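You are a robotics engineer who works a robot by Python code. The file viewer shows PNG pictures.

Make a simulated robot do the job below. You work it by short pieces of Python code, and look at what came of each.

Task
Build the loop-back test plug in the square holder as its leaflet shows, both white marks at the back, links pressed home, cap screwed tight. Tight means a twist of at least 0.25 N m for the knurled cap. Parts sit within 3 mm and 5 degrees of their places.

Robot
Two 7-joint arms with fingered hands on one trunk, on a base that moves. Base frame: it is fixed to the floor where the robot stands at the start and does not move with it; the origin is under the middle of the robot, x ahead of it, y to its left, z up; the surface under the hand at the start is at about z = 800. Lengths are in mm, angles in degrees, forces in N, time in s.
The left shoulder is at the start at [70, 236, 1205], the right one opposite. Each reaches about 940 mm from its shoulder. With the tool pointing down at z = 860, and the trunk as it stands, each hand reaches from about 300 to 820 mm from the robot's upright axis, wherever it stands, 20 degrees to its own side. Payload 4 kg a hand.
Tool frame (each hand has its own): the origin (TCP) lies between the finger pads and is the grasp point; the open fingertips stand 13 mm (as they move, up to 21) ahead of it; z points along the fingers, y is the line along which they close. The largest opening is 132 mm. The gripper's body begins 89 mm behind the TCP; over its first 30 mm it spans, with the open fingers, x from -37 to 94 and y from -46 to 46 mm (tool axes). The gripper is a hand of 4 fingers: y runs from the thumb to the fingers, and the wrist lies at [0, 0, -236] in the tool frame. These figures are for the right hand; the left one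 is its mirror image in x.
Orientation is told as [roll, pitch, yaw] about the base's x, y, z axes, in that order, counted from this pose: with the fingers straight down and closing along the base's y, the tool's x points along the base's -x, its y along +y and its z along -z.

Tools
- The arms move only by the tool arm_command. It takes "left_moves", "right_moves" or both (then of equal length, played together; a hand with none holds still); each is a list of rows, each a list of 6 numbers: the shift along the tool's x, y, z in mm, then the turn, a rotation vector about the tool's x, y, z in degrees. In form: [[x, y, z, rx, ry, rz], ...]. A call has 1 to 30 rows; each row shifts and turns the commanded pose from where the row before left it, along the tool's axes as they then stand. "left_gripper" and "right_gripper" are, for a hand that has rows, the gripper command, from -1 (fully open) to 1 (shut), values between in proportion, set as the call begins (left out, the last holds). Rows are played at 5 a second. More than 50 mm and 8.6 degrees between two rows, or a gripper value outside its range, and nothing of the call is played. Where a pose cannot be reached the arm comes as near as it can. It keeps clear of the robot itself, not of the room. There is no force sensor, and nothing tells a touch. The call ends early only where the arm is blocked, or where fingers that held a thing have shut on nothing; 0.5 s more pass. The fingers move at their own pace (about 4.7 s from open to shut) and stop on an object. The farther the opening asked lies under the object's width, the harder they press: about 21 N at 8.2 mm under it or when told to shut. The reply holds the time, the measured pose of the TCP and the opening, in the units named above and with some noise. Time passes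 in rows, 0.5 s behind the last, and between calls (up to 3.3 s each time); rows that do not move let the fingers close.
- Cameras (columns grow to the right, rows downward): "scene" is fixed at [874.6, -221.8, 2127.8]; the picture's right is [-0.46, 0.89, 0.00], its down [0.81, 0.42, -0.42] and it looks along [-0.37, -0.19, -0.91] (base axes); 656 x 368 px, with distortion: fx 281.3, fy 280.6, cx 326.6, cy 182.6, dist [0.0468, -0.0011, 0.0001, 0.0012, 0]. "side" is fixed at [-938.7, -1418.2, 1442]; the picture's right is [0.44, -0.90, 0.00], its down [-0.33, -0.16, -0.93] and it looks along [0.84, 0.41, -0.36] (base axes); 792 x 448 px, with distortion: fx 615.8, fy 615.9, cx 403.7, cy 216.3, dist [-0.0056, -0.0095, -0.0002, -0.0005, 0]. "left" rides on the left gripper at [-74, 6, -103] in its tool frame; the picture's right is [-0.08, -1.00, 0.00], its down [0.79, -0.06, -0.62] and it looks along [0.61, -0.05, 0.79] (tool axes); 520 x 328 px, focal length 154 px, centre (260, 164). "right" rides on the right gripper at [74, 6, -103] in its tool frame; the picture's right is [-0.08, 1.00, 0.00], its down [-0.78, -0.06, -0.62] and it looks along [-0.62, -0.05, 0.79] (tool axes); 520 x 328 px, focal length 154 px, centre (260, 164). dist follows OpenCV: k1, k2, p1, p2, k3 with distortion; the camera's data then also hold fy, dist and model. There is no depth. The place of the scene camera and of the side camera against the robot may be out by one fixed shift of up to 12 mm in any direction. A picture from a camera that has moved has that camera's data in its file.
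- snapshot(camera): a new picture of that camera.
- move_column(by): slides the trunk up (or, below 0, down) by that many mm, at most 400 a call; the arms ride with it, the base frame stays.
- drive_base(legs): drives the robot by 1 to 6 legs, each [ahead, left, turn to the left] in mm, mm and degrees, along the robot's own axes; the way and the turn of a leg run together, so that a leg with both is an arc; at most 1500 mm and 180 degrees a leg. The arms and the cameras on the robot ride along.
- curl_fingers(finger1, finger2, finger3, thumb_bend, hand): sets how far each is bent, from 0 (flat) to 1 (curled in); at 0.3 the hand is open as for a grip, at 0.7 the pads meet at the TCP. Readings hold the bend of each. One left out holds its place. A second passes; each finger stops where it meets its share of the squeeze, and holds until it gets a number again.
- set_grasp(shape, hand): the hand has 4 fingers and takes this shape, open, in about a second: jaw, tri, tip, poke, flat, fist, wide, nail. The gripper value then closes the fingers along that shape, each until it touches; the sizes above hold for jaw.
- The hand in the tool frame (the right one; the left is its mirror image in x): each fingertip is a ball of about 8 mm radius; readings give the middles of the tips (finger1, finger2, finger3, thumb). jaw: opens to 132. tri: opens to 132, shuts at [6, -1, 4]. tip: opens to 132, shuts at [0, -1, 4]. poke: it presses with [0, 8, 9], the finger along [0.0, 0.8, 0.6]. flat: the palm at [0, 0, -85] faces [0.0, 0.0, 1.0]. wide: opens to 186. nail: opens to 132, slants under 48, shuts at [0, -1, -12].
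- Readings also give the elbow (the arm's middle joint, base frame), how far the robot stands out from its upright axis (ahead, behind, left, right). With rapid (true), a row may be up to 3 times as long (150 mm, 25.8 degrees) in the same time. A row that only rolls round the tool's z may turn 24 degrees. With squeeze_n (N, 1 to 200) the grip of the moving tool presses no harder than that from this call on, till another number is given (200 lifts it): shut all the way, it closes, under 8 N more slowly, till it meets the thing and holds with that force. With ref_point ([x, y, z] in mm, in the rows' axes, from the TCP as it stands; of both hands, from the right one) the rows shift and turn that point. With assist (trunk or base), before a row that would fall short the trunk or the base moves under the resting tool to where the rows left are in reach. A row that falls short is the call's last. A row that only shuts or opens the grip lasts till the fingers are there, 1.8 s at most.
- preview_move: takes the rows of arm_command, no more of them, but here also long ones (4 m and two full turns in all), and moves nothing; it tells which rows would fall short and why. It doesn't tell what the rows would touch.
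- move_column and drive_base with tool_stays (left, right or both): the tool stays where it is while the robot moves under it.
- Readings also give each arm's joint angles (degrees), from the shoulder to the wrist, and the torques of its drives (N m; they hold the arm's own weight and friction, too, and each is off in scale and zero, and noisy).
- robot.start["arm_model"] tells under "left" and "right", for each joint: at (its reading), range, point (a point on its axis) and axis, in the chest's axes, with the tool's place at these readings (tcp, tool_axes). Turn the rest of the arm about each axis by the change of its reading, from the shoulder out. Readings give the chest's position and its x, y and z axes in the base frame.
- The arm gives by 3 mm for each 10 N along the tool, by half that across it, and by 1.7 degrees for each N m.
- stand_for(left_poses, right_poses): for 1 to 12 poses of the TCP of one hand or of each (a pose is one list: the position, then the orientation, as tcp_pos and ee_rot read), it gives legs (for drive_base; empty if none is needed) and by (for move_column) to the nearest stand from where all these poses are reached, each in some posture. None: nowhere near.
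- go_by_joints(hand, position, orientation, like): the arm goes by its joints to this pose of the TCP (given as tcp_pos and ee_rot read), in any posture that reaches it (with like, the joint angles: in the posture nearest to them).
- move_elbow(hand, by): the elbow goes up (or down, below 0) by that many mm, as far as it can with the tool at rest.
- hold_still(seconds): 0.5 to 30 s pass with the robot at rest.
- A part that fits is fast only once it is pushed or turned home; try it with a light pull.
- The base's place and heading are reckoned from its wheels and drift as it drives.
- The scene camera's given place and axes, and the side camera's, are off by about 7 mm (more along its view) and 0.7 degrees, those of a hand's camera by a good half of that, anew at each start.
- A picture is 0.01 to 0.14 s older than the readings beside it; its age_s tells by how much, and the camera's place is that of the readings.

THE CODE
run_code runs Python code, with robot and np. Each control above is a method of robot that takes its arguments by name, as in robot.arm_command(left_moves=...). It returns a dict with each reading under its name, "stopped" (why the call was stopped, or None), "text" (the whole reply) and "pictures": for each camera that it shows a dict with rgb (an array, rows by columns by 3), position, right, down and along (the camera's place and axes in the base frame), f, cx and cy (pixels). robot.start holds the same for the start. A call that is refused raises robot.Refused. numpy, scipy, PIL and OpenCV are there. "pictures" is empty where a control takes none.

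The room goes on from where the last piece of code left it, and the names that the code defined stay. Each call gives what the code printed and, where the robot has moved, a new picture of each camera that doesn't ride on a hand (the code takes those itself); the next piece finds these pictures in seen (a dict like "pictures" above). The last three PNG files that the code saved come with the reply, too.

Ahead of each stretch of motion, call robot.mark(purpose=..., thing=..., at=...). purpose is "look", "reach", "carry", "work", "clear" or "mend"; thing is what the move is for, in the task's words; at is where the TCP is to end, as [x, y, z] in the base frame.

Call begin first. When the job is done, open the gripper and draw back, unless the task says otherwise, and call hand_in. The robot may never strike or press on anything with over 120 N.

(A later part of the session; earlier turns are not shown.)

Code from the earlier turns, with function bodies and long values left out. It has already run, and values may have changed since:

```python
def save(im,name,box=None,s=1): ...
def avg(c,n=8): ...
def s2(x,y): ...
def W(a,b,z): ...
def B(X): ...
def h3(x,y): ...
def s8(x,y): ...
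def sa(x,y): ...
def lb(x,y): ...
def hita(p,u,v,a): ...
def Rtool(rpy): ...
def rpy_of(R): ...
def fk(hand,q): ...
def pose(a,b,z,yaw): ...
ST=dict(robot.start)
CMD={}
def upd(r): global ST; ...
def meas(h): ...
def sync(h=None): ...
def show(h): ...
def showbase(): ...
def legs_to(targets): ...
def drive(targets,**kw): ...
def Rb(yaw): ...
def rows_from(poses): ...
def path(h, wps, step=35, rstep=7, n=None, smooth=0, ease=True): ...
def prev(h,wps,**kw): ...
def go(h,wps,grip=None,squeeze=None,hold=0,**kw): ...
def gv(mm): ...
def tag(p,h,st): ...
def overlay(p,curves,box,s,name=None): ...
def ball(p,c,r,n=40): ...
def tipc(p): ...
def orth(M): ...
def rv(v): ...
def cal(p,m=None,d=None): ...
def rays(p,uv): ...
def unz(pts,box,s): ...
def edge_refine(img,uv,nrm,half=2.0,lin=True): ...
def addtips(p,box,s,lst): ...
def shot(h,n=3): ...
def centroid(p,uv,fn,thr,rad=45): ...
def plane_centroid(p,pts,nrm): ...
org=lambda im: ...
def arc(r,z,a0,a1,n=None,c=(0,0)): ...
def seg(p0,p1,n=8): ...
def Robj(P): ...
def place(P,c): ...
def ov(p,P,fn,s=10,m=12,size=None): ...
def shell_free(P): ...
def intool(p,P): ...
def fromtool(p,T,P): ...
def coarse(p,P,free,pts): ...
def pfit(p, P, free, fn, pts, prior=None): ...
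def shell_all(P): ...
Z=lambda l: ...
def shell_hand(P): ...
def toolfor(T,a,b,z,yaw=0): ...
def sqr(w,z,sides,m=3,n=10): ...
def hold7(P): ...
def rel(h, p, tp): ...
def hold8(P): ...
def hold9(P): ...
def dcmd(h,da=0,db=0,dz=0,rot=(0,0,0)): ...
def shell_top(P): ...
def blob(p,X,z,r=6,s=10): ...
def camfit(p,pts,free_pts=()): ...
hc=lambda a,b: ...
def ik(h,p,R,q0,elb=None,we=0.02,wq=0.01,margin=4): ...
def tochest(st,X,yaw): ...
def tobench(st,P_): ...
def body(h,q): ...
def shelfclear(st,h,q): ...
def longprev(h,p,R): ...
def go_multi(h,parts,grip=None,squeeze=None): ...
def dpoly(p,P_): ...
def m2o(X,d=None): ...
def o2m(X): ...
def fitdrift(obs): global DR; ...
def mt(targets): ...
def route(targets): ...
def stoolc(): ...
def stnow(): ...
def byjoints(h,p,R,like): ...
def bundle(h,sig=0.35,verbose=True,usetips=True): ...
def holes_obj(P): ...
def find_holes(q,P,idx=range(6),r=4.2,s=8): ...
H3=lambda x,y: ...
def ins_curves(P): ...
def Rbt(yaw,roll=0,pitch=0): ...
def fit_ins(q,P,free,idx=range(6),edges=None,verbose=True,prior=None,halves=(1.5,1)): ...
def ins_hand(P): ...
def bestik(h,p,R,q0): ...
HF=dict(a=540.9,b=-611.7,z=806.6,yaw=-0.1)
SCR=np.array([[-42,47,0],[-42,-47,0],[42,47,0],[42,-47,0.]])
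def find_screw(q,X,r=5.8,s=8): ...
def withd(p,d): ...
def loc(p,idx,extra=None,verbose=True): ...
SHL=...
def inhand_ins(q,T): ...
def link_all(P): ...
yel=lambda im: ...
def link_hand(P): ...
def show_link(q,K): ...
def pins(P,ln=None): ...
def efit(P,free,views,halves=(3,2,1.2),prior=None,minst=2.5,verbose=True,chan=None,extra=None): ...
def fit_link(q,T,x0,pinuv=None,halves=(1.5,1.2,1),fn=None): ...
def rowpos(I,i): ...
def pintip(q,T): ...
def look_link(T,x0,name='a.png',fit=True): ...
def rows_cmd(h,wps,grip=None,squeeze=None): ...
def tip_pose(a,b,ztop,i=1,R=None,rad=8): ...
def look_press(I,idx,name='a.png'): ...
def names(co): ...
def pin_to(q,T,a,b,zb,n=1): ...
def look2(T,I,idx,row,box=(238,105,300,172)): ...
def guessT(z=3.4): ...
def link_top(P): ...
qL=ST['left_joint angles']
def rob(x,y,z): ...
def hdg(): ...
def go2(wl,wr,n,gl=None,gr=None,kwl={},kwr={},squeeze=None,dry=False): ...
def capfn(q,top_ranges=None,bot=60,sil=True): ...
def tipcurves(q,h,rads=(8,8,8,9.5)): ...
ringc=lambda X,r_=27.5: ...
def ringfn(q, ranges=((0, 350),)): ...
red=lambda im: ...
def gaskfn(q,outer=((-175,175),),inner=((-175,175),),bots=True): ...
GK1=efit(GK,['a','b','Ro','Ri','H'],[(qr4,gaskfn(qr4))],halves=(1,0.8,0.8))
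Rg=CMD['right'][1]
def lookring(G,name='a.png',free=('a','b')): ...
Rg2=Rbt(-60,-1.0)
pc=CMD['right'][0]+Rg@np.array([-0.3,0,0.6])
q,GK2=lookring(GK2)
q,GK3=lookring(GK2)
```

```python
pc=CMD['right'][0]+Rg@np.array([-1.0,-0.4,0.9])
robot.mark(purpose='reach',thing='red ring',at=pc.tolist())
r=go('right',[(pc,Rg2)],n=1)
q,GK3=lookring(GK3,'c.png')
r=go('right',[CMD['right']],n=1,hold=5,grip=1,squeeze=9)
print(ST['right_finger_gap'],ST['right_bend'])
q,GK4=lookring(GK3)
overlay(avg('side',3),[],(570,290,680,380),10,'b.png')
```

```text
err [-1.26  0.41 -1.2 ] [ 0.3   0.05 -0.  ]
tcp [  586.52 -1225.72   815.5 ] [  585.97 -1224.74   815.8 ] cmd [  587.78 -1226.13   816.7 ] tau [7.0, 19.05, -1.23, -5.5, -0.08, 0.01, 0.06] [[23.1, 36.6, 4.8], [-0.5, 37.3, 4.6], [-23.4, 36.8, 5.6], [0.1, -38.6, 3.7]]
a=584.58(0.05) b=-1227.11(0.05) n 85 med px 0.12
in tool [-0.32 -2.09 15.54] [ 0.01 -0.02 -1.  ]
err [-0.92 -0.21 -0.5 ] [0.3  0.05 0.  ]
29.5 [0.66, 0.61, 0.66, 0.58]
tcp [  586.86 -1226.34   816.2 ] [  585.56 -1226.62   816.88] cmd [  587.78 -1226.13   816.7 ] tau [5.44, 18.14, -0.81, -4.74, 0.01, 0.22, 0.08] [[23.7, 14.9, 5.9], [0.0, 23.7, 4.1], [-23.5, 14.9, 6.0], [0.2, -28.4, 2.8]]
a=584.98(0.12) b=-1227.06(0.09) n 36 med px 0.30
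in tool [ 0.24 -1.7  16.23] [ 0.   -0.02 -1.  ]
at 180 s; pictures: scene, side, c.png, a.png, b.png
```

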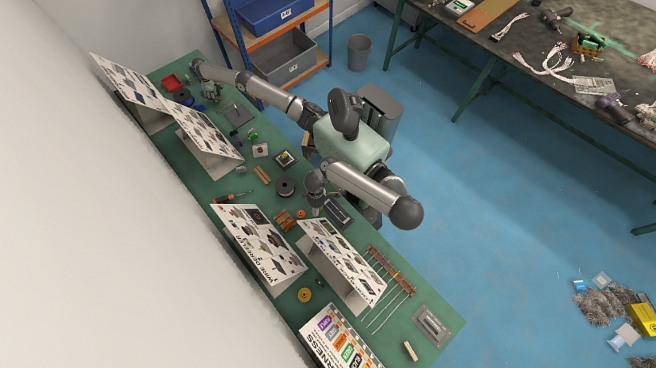

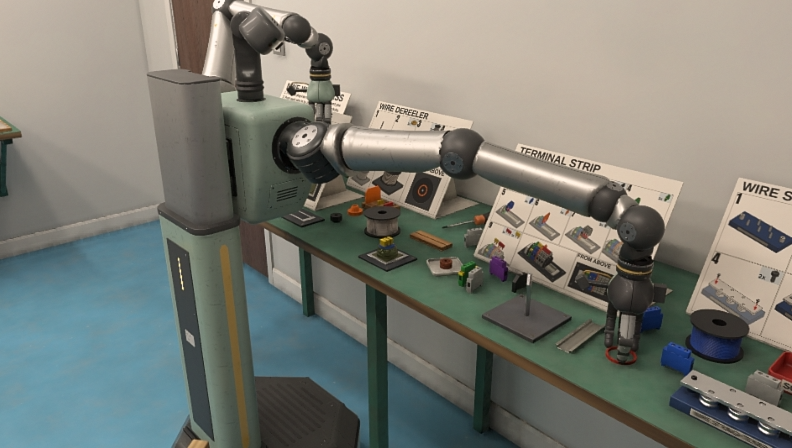

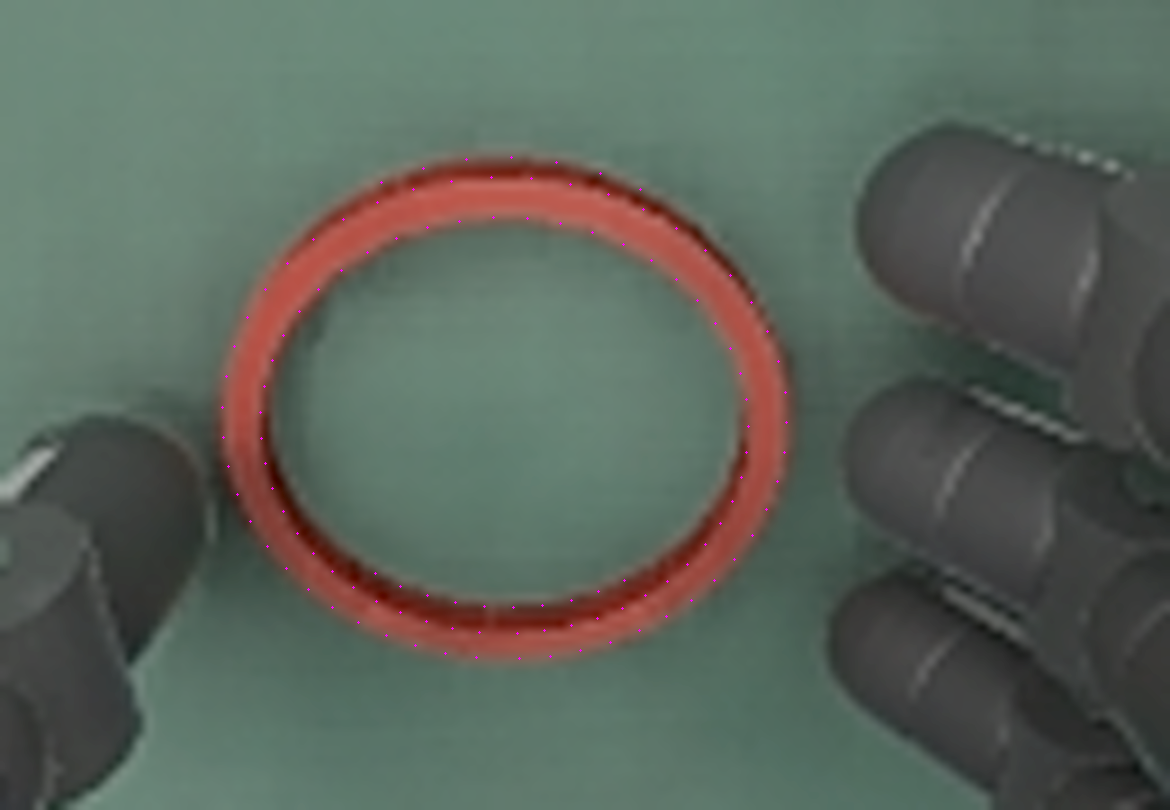

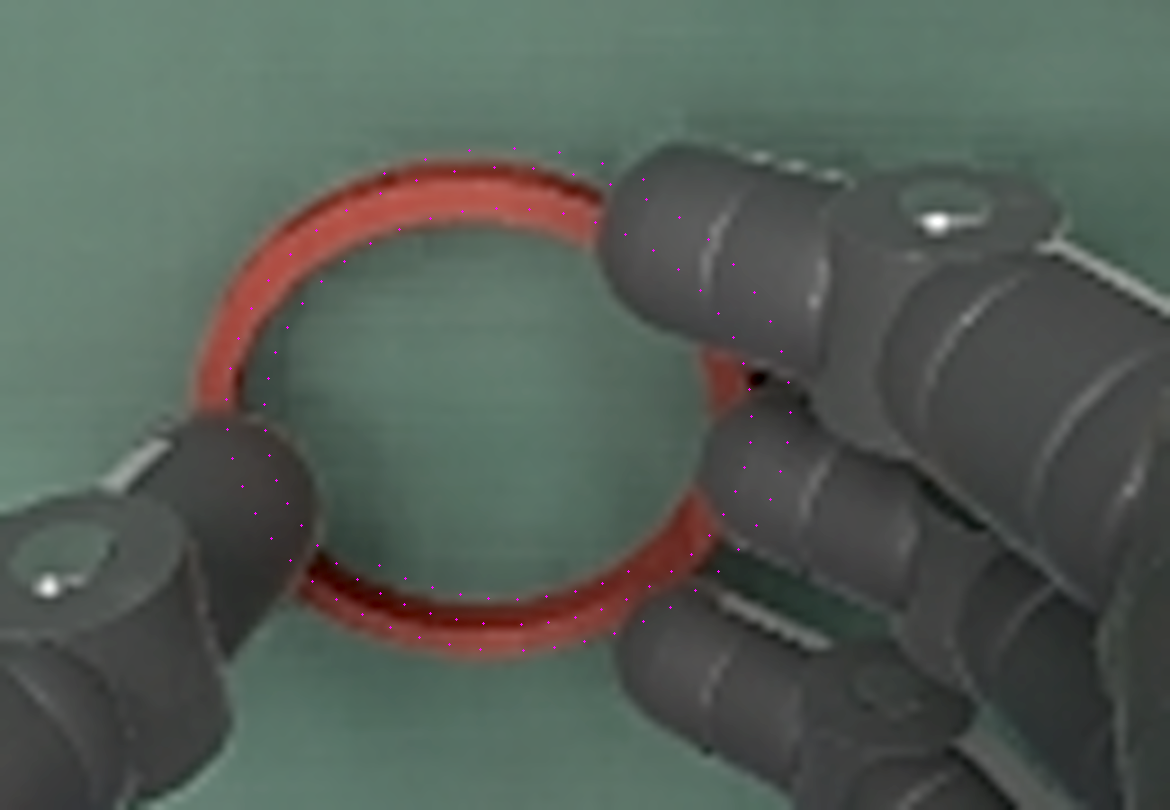

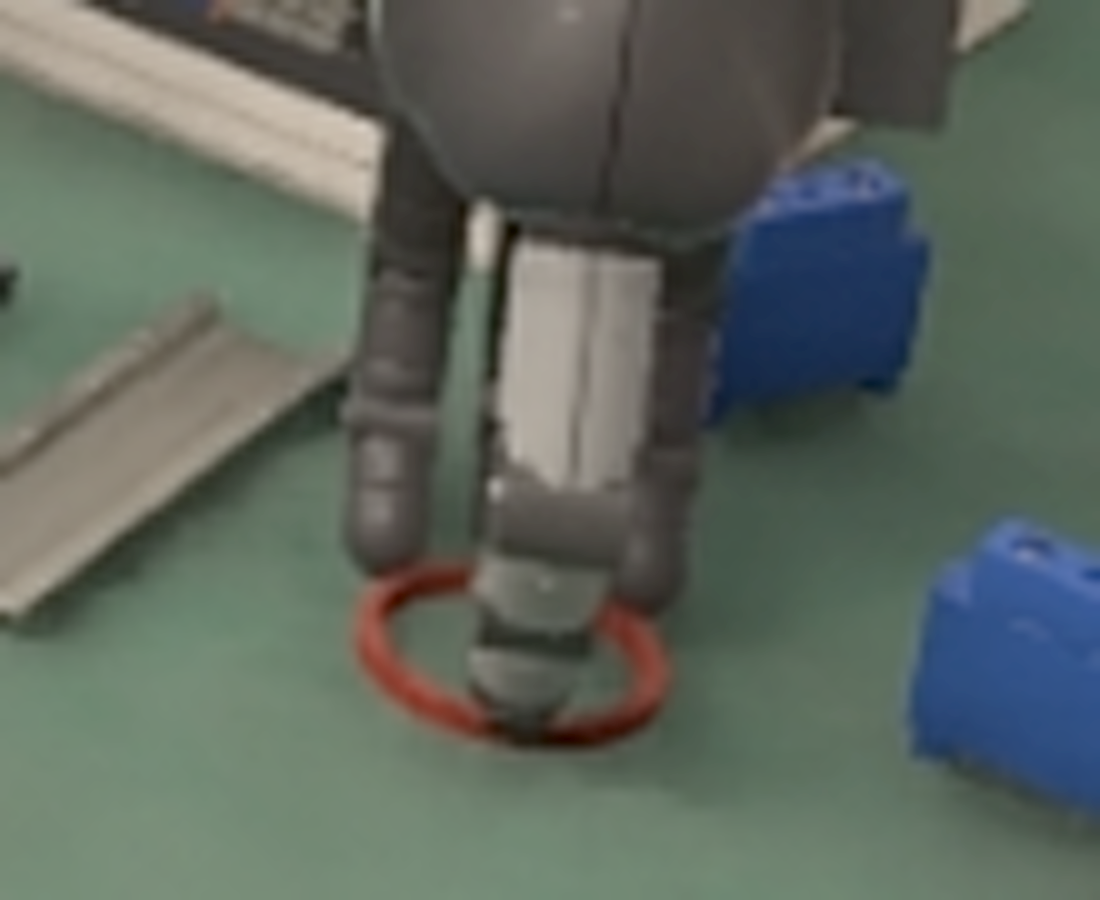

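```python
robot.mark(purpose='carry',thing='red ring',at=W(HF['a'],HF['b'],848).tolist())
q0=q; GK4=efit(dict(GK4,a=GK4['a']-3.3,b=GK4['b']-2.3),['a','b'],[(q,gaskfn(q,outer=((-25,50),(150,215)),inner=((-25,50),(150,215))))],halves=(2,1.2,0.8)); TG=intool(q,GK4); print(TG[0])
r=go('right',[dcmd('right',0,0,7)],n=3)
p=shot('right'); q=cal(p); print('tcp',B(q['tcp']),'tau',ST['right_joint torques'],ST['right_fingertips'],ST['right_finger_gap'])
G=fromtool(q,TG,GK4)
save(overlay(q,[place(G,c) for c in gaskfn(q)(G)],(205,100,335,190),9),'a.png')
overlay(avg('side',3),[],(570,290,680,380),10,'b.png')
```

```text
a=582.42(0.12) b=-1229.41(0.09) n 52 med px 0.11
[-0.51 -5.09 16.29]
err [-0.67 -0.86 -0.7 ] [0.3  0.05 0.  ]
tcp [  587.11 -1226.99   823.  ] tau [6.16, 20.12, -1.06, -5.54, 0.14, 0.1, 0.1] [[22.8, 15.4, 5.0], [0.0, 23.7, 4.1], [-23.5, 14.9, 6.0], [0.2, -28.4, 2.8]] 30.7
at 181 s; pictures: scene, side, a.png, b.png
```

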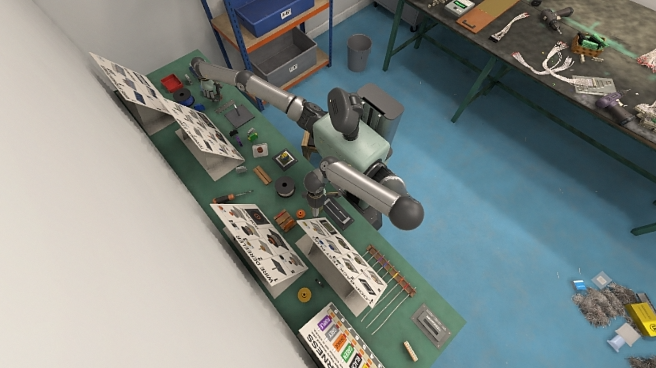

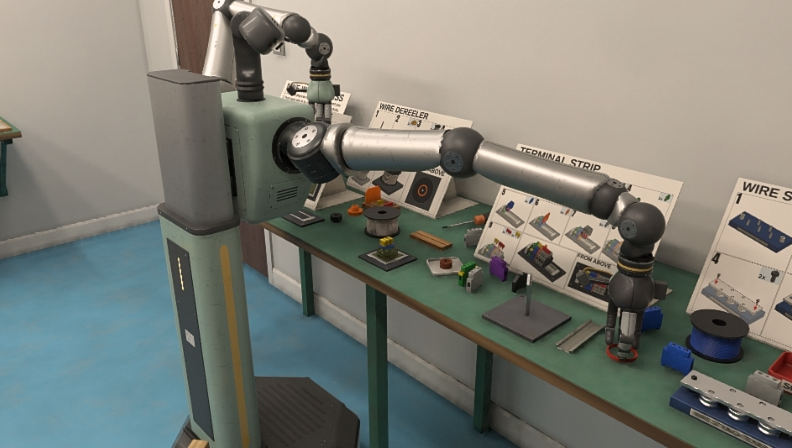

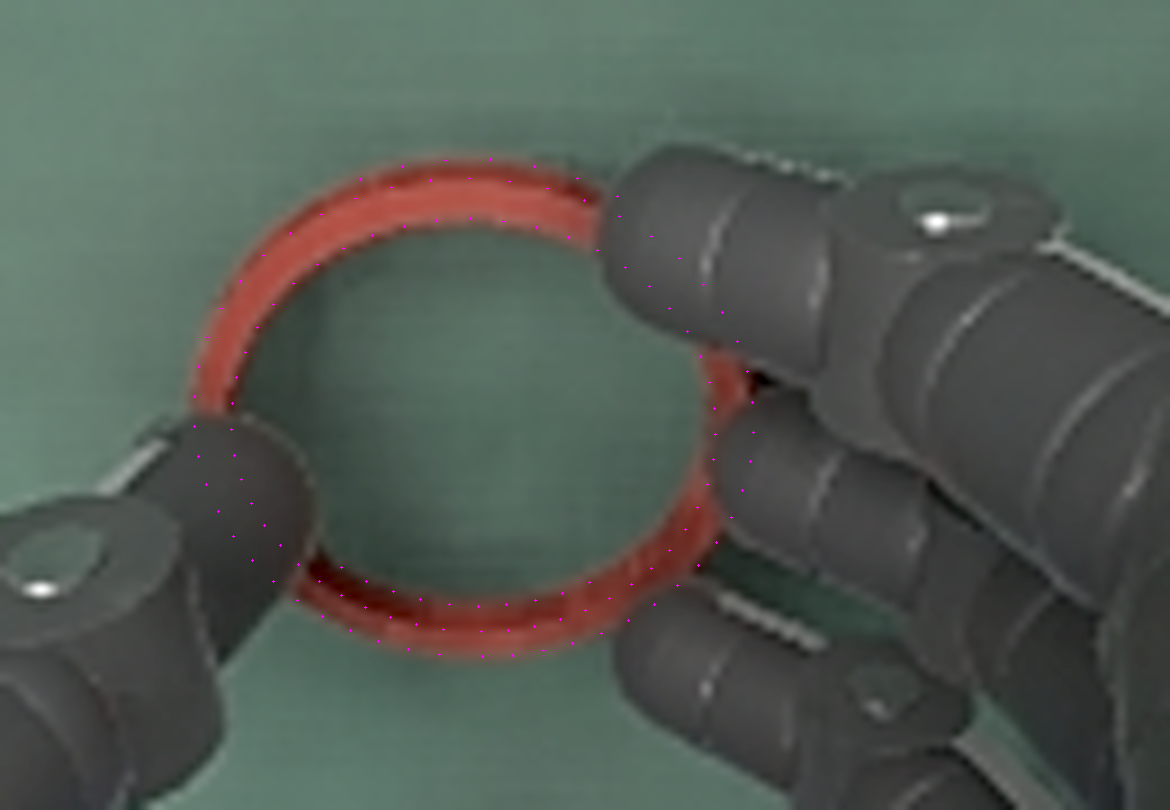

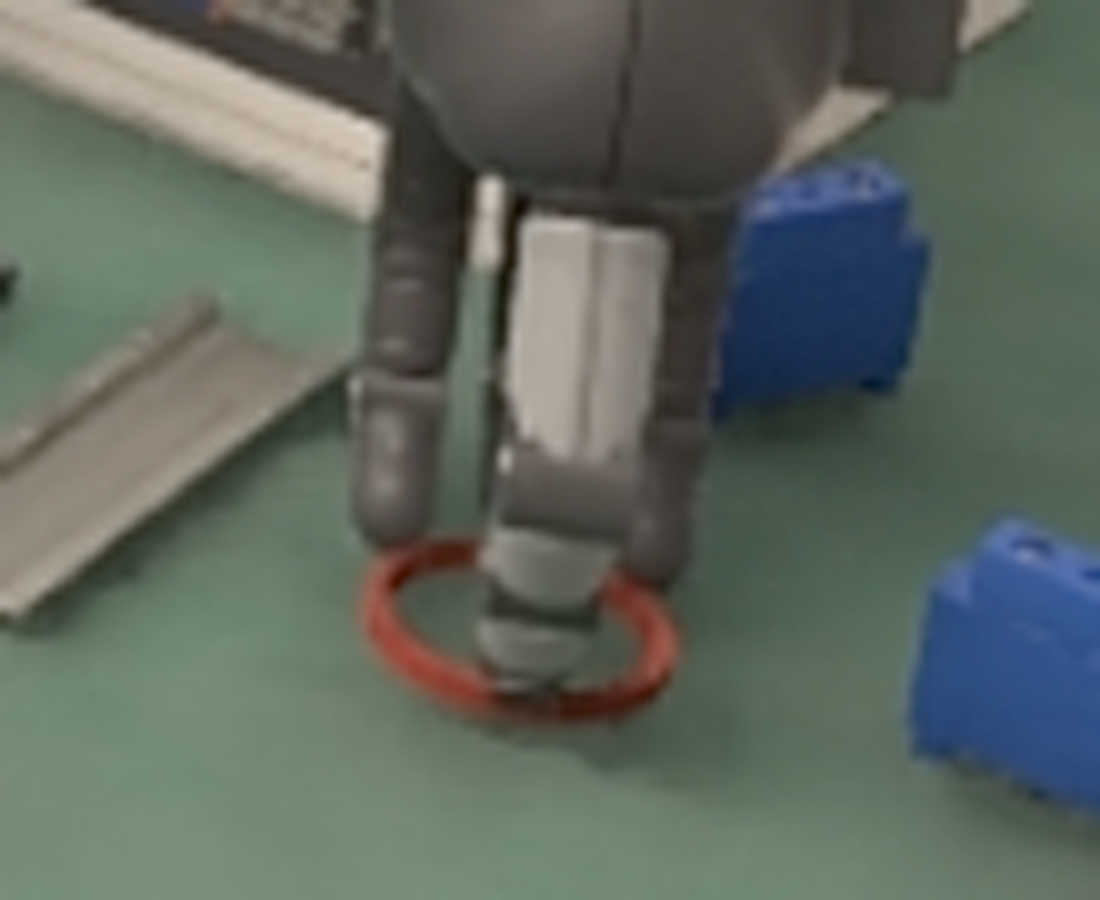

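```python
gf=lambda q: gaskfn(q,outer=((-60,25),(145,225)),inner=((-60,25),(140,225)))
def ring_inhand(q,T,verbose=True):
    G=efit(fromtool(q,T,GK1),['a','b','z','ra','rb'],[(q,gf(q))],halves=(1.2,0.8),verbose=verbose); T=intool(q,G); print('   ring in tool',T[0],T[1][:,2]); return G,T
G,TG1=ring_inhand(q,TG); im1=q['rgb'].astype(float)
r=go('right',[(W(586,-1222,868),Rg2)],n=4)
p=shot('right'); q=cal(p); G,TG2=ring_inhand(q,TG1); print(ST['right_fingertips'])
save(overlay(q,[place(G,c) for c in gf(q)(G)],(205,100,335,190),9),'a.png')
overlay(avg('side',3),[],(570,290,680,380),10,'b.png')
for tg in [(255,-240,-50),(270,-255,-50),(280,-265,-52)]: route([tg])
qR=ST['right_joint angles']
for f in np.linspace(0,1,5):
    st=(325+(265-325)*f,-343+(-250+343)*f,-50*f,1090); qR,e=ik('right',*tochest(st,(545,-880,940),-25),qR); print(np.round(qR),round(e,1))
```

```text
a=582.31(0.29) b=-1230.12(0.65) z=807.07(1.14) ra=0.80(0.92) rb=0.30(0.62) n 51 med px 0.15
   ring in tool [-0.37 -5.45 16.02] [-0.01 -0.02 -1.  ]
err [-0.6   0.03 -1.9 ] [0.2  0.03 0.  ]
a=581.17(0.30) b=-1226.02(0.60) z=848.15(1.09) ra=-0.66(0.95) rb=-0.71(0.61) n 55 med px 0.16
   ring in tool [-1.45 -5.38 18.04] [ 0.02 -0.02 -1.  ]
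[[22.8, 15.4, 5.0], [0.0, 23.7, 4.1], [-23.5, 14.9, 6.0], [0.2, -28.4, 2.8]]
[-108.   69.  -50.] end [ 255. -240.] -50 min stool,shelf,rear,armshelf,-max a low,leg,bucket [  14.  995.  935.  339. -714.   18. 1261.]
[-87.  61. -50.] end [ 270. -255.] -50 min stool,shelf,rear,armshelf,-max a low,leg,bucket [  17.  995.  950.  336. -717.   18. 1264.]
[-75.  55. -52.] end [ 280. -265.] -52 min stool,shelf,rear,armshelf,-max a low,leg,bucket [  19.  995.  960.  333. -719.   17. 1265.]
[ 33. 143. -42. 129. -63.  35.  39.] 0.0
[  7. 138. -18. 120. -57.  37.  43.] 0.0
[-19. 143.   6. 107. -52.  41.  44.] 0.0
[-50. 143.  50.  84. -80.  32.  27.] 2.8
[-62. 143.  71.  86. -79.  20.  24.] 78.3
at 182 s; pictures: scene, side, a.png, b.png
```

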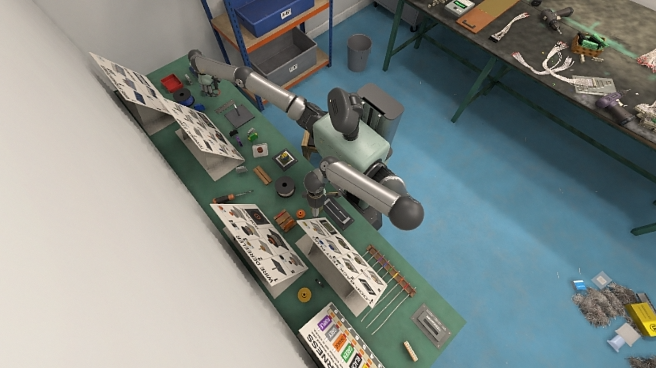

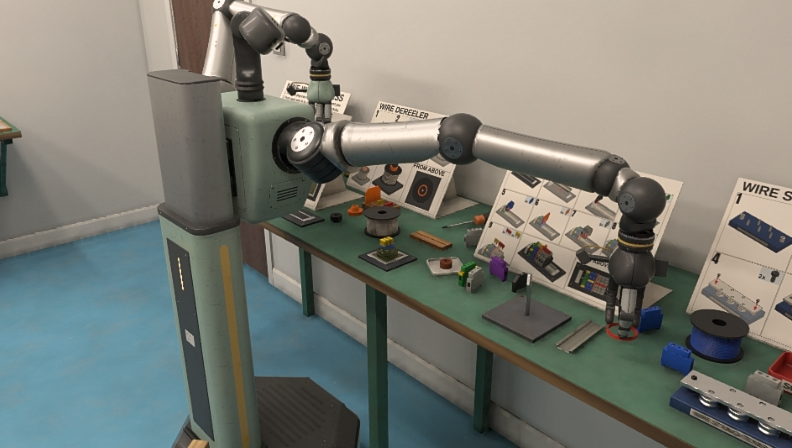

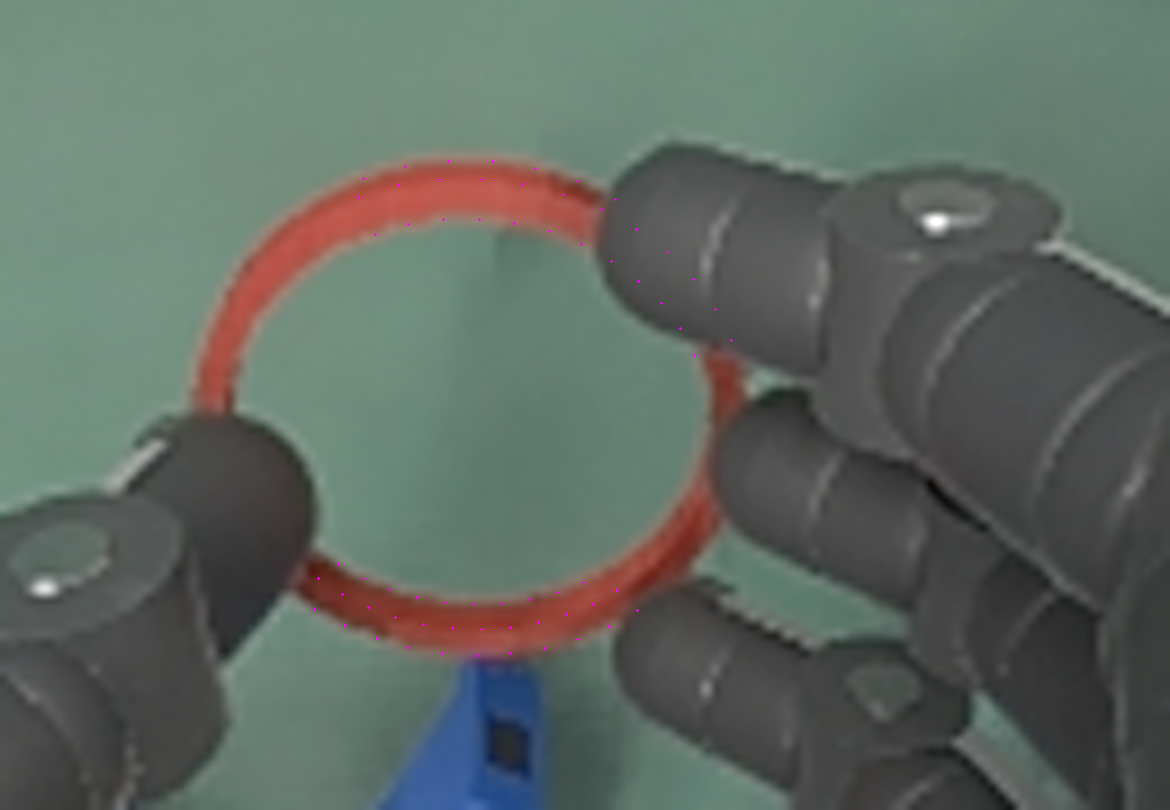

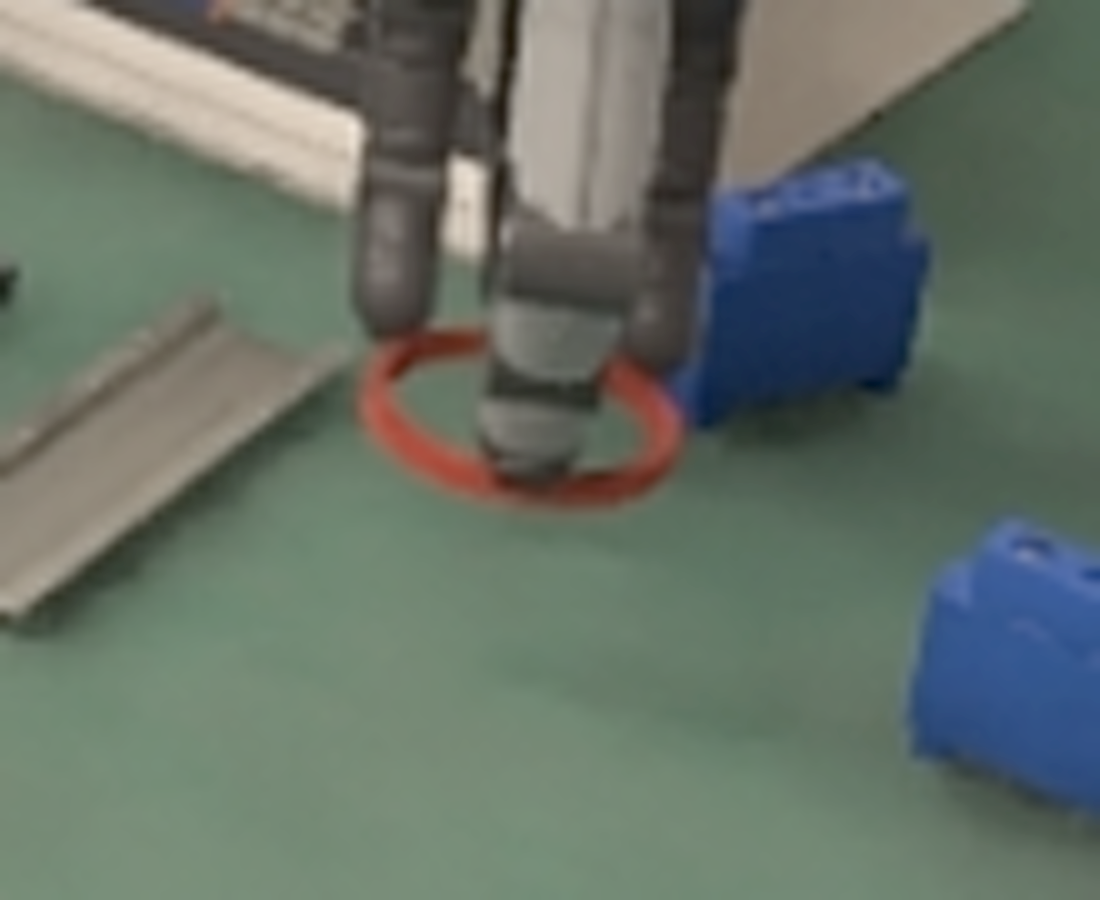

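```python
for st in [(250,-225,0),(250,-225,-15),(250,-225,-25),(230,-200,0),(230,-200,-15),(210,-175,0),(210,-175,-15),(260,-170,0),(260,-170,-15),(300,-170,-10)]:
    print(st,[bestik('right',*tochest((*st,1090),(547.4,-630,z),-20),[0,130,-43,112,-50,25,30]) for z in (900,848)])
for st in [(250,-225,-48),(230,-200,-48),(210,-175,-48),(260,-170,-52),(300,-170,-56)]:
    print(st,[bestik('left',*tochest((*st,1090),(547.4,-630,z),130),qL) for z in (920,845)])
```

```text
(250, -225, 0) [([16, 128, -12, 141, -64, 28, 68], 0.0, 3), ([9, 124, -15, 142, -60, 17, 69], 0.0, 2)]
(250, -225, -15) [([-21, 130, 27, 131, -64, 27, 70], 0.0, 13), ([-30, 128, 28, 132, -62, 19, 70], 0.0, 12)]
(250, -225, -25) [([-37, 138, 45, 123, -65, 28, 68], 0.0, 9), ([-44, 138, 43, 124, -61, 20, 69], 0.0, 9)]
(230, -200, 0) [([12, 128, -13, 135, -64, 27, 63], 0.0, 9), ([7, 124, -16, 136, -60, 18, 63], 0.0, 8)]
(230, -200, -15) [([-23, 131, 26, 125, -64, 28, 64], 0.0, 16), ([-31, 128, 27, 126, -62, 20, 65], 0.0, 18)]
(210, -175, 0) [([9, 128, -13, 128, -63, 28, 58], 0.0, 16), ([4, 124, -15, 129, -60, 20, 59], 0.0, 15)]
(210, -175, -15) [([-25, 132, 25, 119, -64, 29, 59], 0.0, 15), ([-33, 129, 27, 120, -62, 21, 60], 0.0, 18)]
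(260, -170, 0) [([22, 130, -24, 135, -64, 27, 55], 0.0, 9), ([18, 125, -29, 136, -61, 18, 56], 0.0, 8)]
(260, -170, -15) [([-14, 129, 15, 127, -63, 28, 59], 0.0, 17), ([-22, 126, 15, 128, -61, 20, 59], 0.0, 16)]
(300, -170, -10) [([9, 128, -8, 136, -63, 27, 57], 0.0, 8), ([3, 124, -10, 137, -60, 18, 58], 0.0, 7)]
(250, -225, -48) [([131, -3, -120, 89, -58, 41, 91], 0.0, 20), ([121, -2, -120, 90, -58, 31, 91], 0.0, 21)]
(230, -200, -48) [([129, -5, -123, 81, -60, 44, 85], 0.0, 18), ([119, -5, -122, 82, -60, 34, 85], 0.0, 18)]
(210, -175, -48) [([127, -9, -126, 72, -62, 47, 79], 0.0, 14), ([117, -7, -124, 73, -62, 37, 79], 0.0, 16)]
(260, -170, -52) [([128, -7, -123, 78, -60, 45, 87], 0.0, 16), ([119, -6, -122, 79, -60, 35, 88], 0.0, 17)]
(300, -170, -56) [([130, -4, -122, 84, -59, 43, 95], 0.0, 19), ([120, -4, -121, 85, -59, 33, 96], 0.0, 19)]
at 182 s; pictures: none, as the robot has not moved
```

```python
wr=[(W(580,-1150,940),Rbt(-52,-1)),(W(570,-1000,945),Rbt(-35,-1)),(W(562,-885,925),Rbt(-22,-1))]
pv=prev('right',wr,n=13,smooth=30); route([(240,-205,-15)])
assert 'every row is in reach' in pv['text']
r=go('right',wr,n=13,smooth=30)
show('right')
p=shot('right'); q=cal(p); G,TG3=ring_inhand(q,TG1)
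save(overlay(q,[place(G,c) for c in gf(q)(G)],(130,40,400,220),4.5),'a.png')
```

```text
13 every row is in reach
right fingertips at the last pose, as now bent (base frame): [[200.0, -1001.0, 919.0], [223.0, -1010.0, 920.0], [234.0, -1033.0, 919.0], [187.0, -1049.0, 922.0]]
[-99. 128. -15.] end [ 240. -205.] -15 min stool,shelf,rear,armshelf,-max a low,leg,bucket [  23.  997.  920.  420. -712.   19. 1267.]
err [-0.13 -1.1  -0.8 ] [ 0.34  0.36 -0.3 ]
right t 185.6 bench [ 561.87 -886.1   924.2 ] rot [-1.0, 0.5, -43.3] gap 29.3 
  q [32.0, 137.5, -41.2, 124.8, -67.4, 31.0, 34.8] tau [0.33, 15.11, 4.8, -2.81, 0.09, -0.04, 0.01] 
  elbow [ 282.59 -814.31 1308.4 ] chest [ 315.64 -330.32 1089.5 ] tips [[22.8, 15.4, 5.0], [0.3, 23.5, 5.3], [-23.6, 15.0, 6.4], [0.2, -28.5, 4.1]]
a=561.60(0.60) b=-892.54(0.28) z=904.37(1.07) ra=-0.11(0.77) rb=-1.99(0.89) n 51 med px 0.15
   ring in tool [-2.36 -5.74 19.91] [ 0.04 -0.03 -1.  ]
at 186 s; pictures: scene, side, a.png
```

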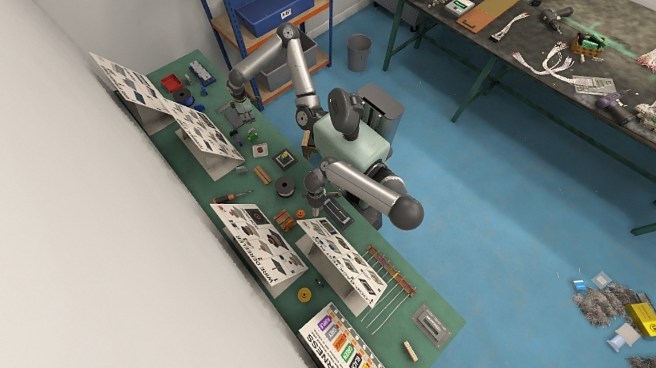

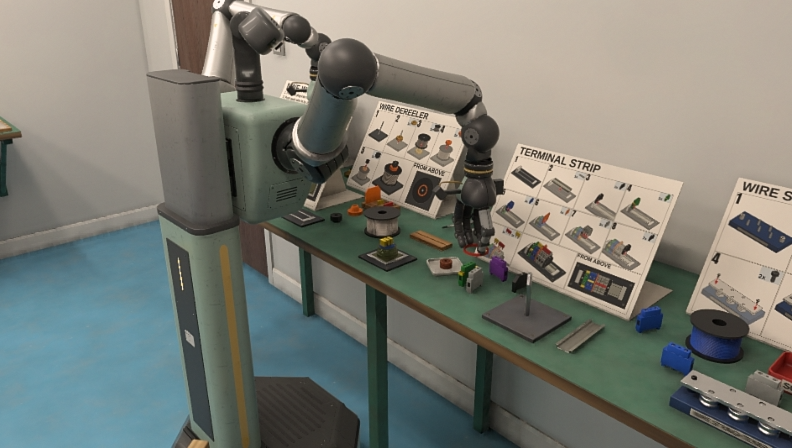

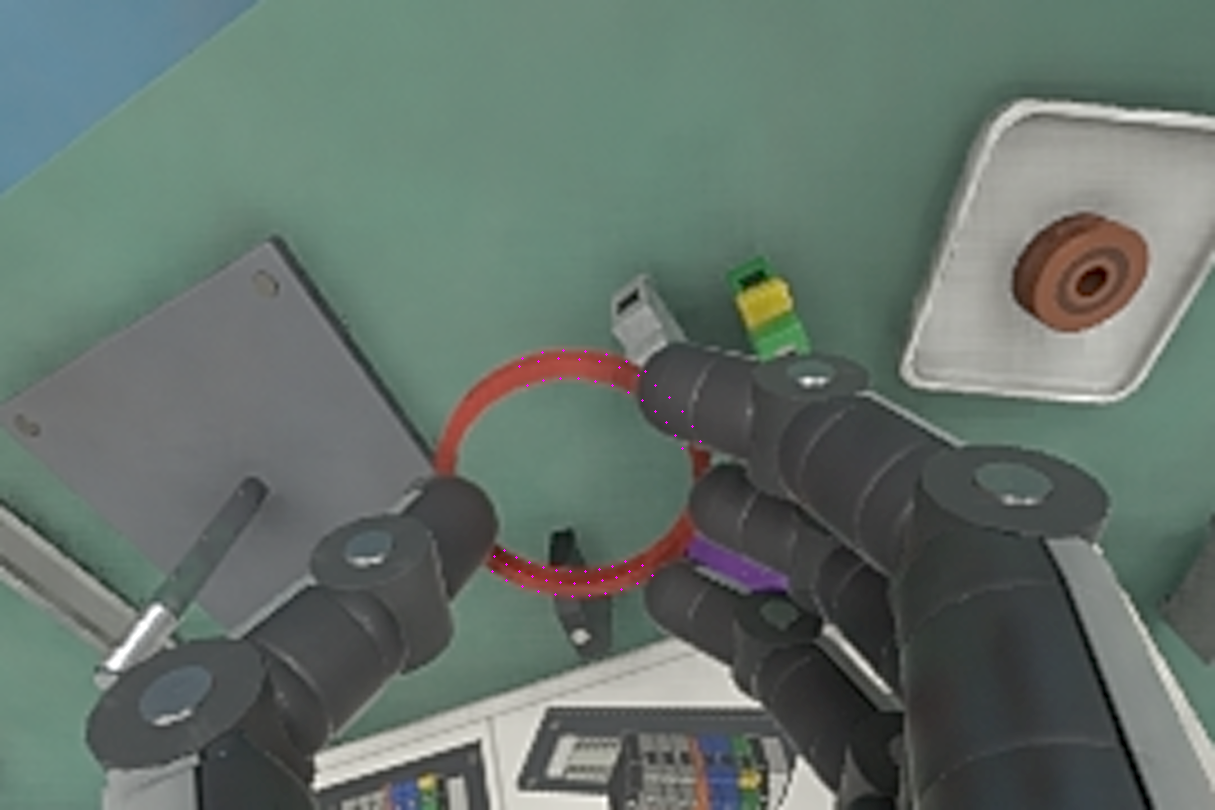

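```python
r=drive(mt([(240,-205,-15)]),tool_stays='right'); print(r['stopped'])
show('right'); show('left'); print(stnow())
p=shot('right'); q=cal(p); G,TG3=ring_inhand(q,TG1)
save(overlay(q,[place(G,c) for c in gf(q)(G)]+[place(HF,SCR)],(130,0,520,220),3.2),'a.png')
wr=[(W(HF['a']+2,HF['b']+5,900),Rbt(-15,-1))]
pv=prev('right',wr,n=9)
```

```text
base [ 230.83 -182.5 ] heading(bench) -14.600000000000001 stands out [537.0, 288.0, 458.0, 663.0] trunk [-569.0, 371.0]
None
right t 189.4 bench [ 554.24 -880.46  925.5 ] rot [-0.6, 0.1, -43.4] gap 29.2 
  q [-26.9, 135.4, -0.9, 80.8, -60.4, 43.9, 22.2] tau [11.11, 17.57, 3.92, -3.56, 0.17, 0.0, 0.12] 
  elbow [ 309.12 -701.2  1293.1 ] chest [ 230.18 -185.53 1089.2 ] tips [[22.8, 15.4, 5.0], [0.3, 23.5, 5.3], [-23.2, 15.7, 5.0], [0.2, -28.5, 4.1]]
left t 189.4 bench [ 574.7  -171.97 1036.1 ] rot [-0.1, 0.1, 98.6] gap 41.6 
  q [150.9, 31.2, -103.3, 129.6, -69.0, 51.5, 56.3] tau [10.12, -1.52, 4.67, -8.89, 0.11, -0.1, -0.31] 
  elbow [ 545.81  137.96 1361.  ] chest [ 230.18 -185.53 1089.2 ] tips [[-22.9, 21.2, 5.7], [-1.1, 31.0, 5.5], [23.3, 22.7, 5.0], [0.0, -33.4, 2.4]]
(np.float64(244.05413230693236), np.float64(-199.69506973105376), np.float64(-15.271738686531119), np.float64(1089.2))
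a=553.15(0.56) b=-886.06(0.27) z=907.82(0.98) ra=1.14(0.71) rb=-1.27(0.76) n 58 med px 0.20
   ring in tool [-1.17 -5.42 17.73] [ 0.01 -0.04 -1.  ]
9 every row is in reach
right fingertips at the last pose, as now bent (base frame): [[280.0, -736.0, 893.0], [304.0, -742.0, 893.0], [318.0, -763.0, 893.0], [273.0, -785.0, 895.0]]
at 189 s; pictures: scene, side, a.png
```

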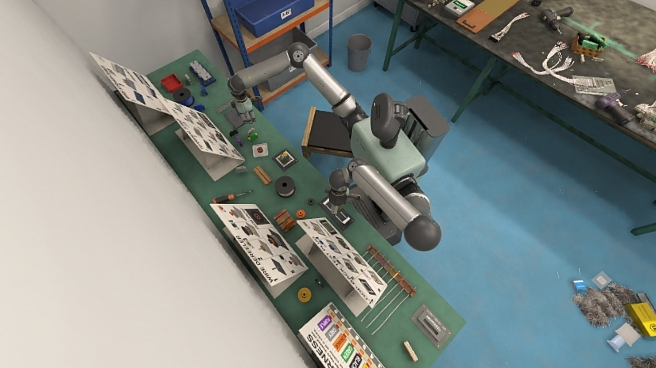

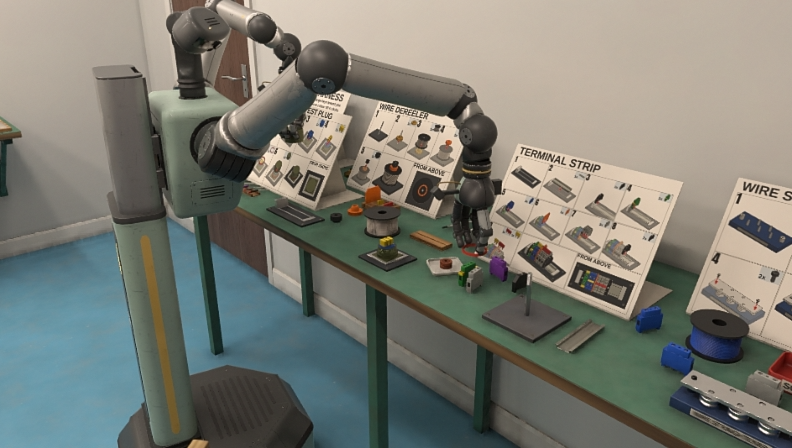

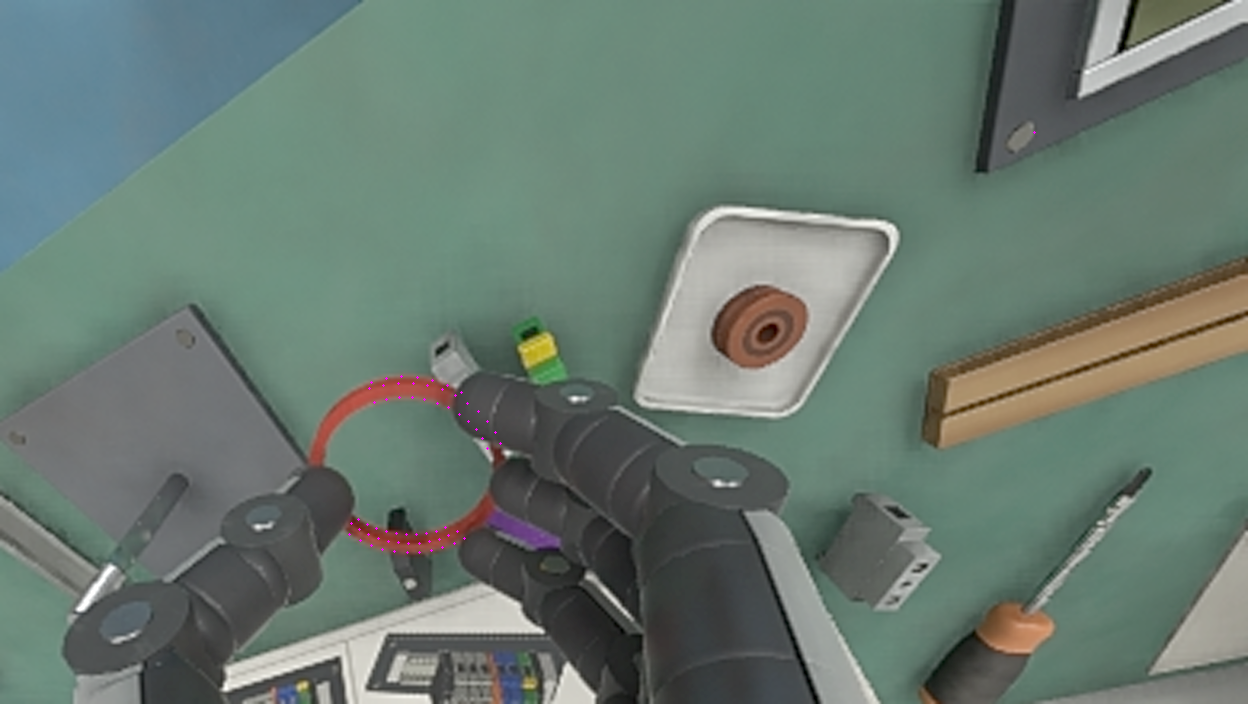

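```python
wr=[(W(HF['a']+1,HF['b']+1,893),Rbt(-6,-1.2))]
robot.mark(purpose='carry',thing='red ring',at=W(HF['a'],HF['b'],850).tolist())
r=go('right',wr,n=9)
show('right')
p=shot('right'); q=cal(p); qh1=q
print(SHL,HF,SCR)
save(overlay(q,[place(HF,SCR)],(185,55,335,185),8),'a.png')
```

```text
err [ 1.55  1.39 -1.8 ] [-0.22  0.   -0.3 ]
right t 191.7 bench [ 543.45 -609.31  891.2 ] rot [-1.4, -0.1, -27.3] gap 29.2 
  q [-19.7, 134.2, 20.8, 128.9, -59.1, 26.6, 54.4] tau [9.02, 10.25, 4.47, -2.72, -0.12, 0.07, 0.04] 
  elbow [ 285.98 -691.98 1315.9 ] chest [ 229.67 -184.77 1089.2 ] tips [[22.8, 15.4, 5.0], [0.3, 23.5, 5.3], [-23.2, 15.7, 5.0], [0.2, -28.5, 4.1]]
{'a': np.float64(541.1652035468841), 'b': np.float64(-611.197901309953), 'z': 806, 'yaw': np.float64(-0.014240969598171739), 'H': np.float64(29.432299320705948), 'ri': np.float64(19.72518710927949), 'ro': 23, 'w': 28, 't': 4, 'fl': np.float64(16.713920962469285)} {'a': 540.9, 'b': -611.7, 'z': 806.6, 'yaw': -0.1} [[-42.  47.   0.]
 [-42. -47.   0.]
 [ 42.  47.   0.]
 [ 42. -47.   0.]]
at 192 s; pictures: scene, side, a.png
```

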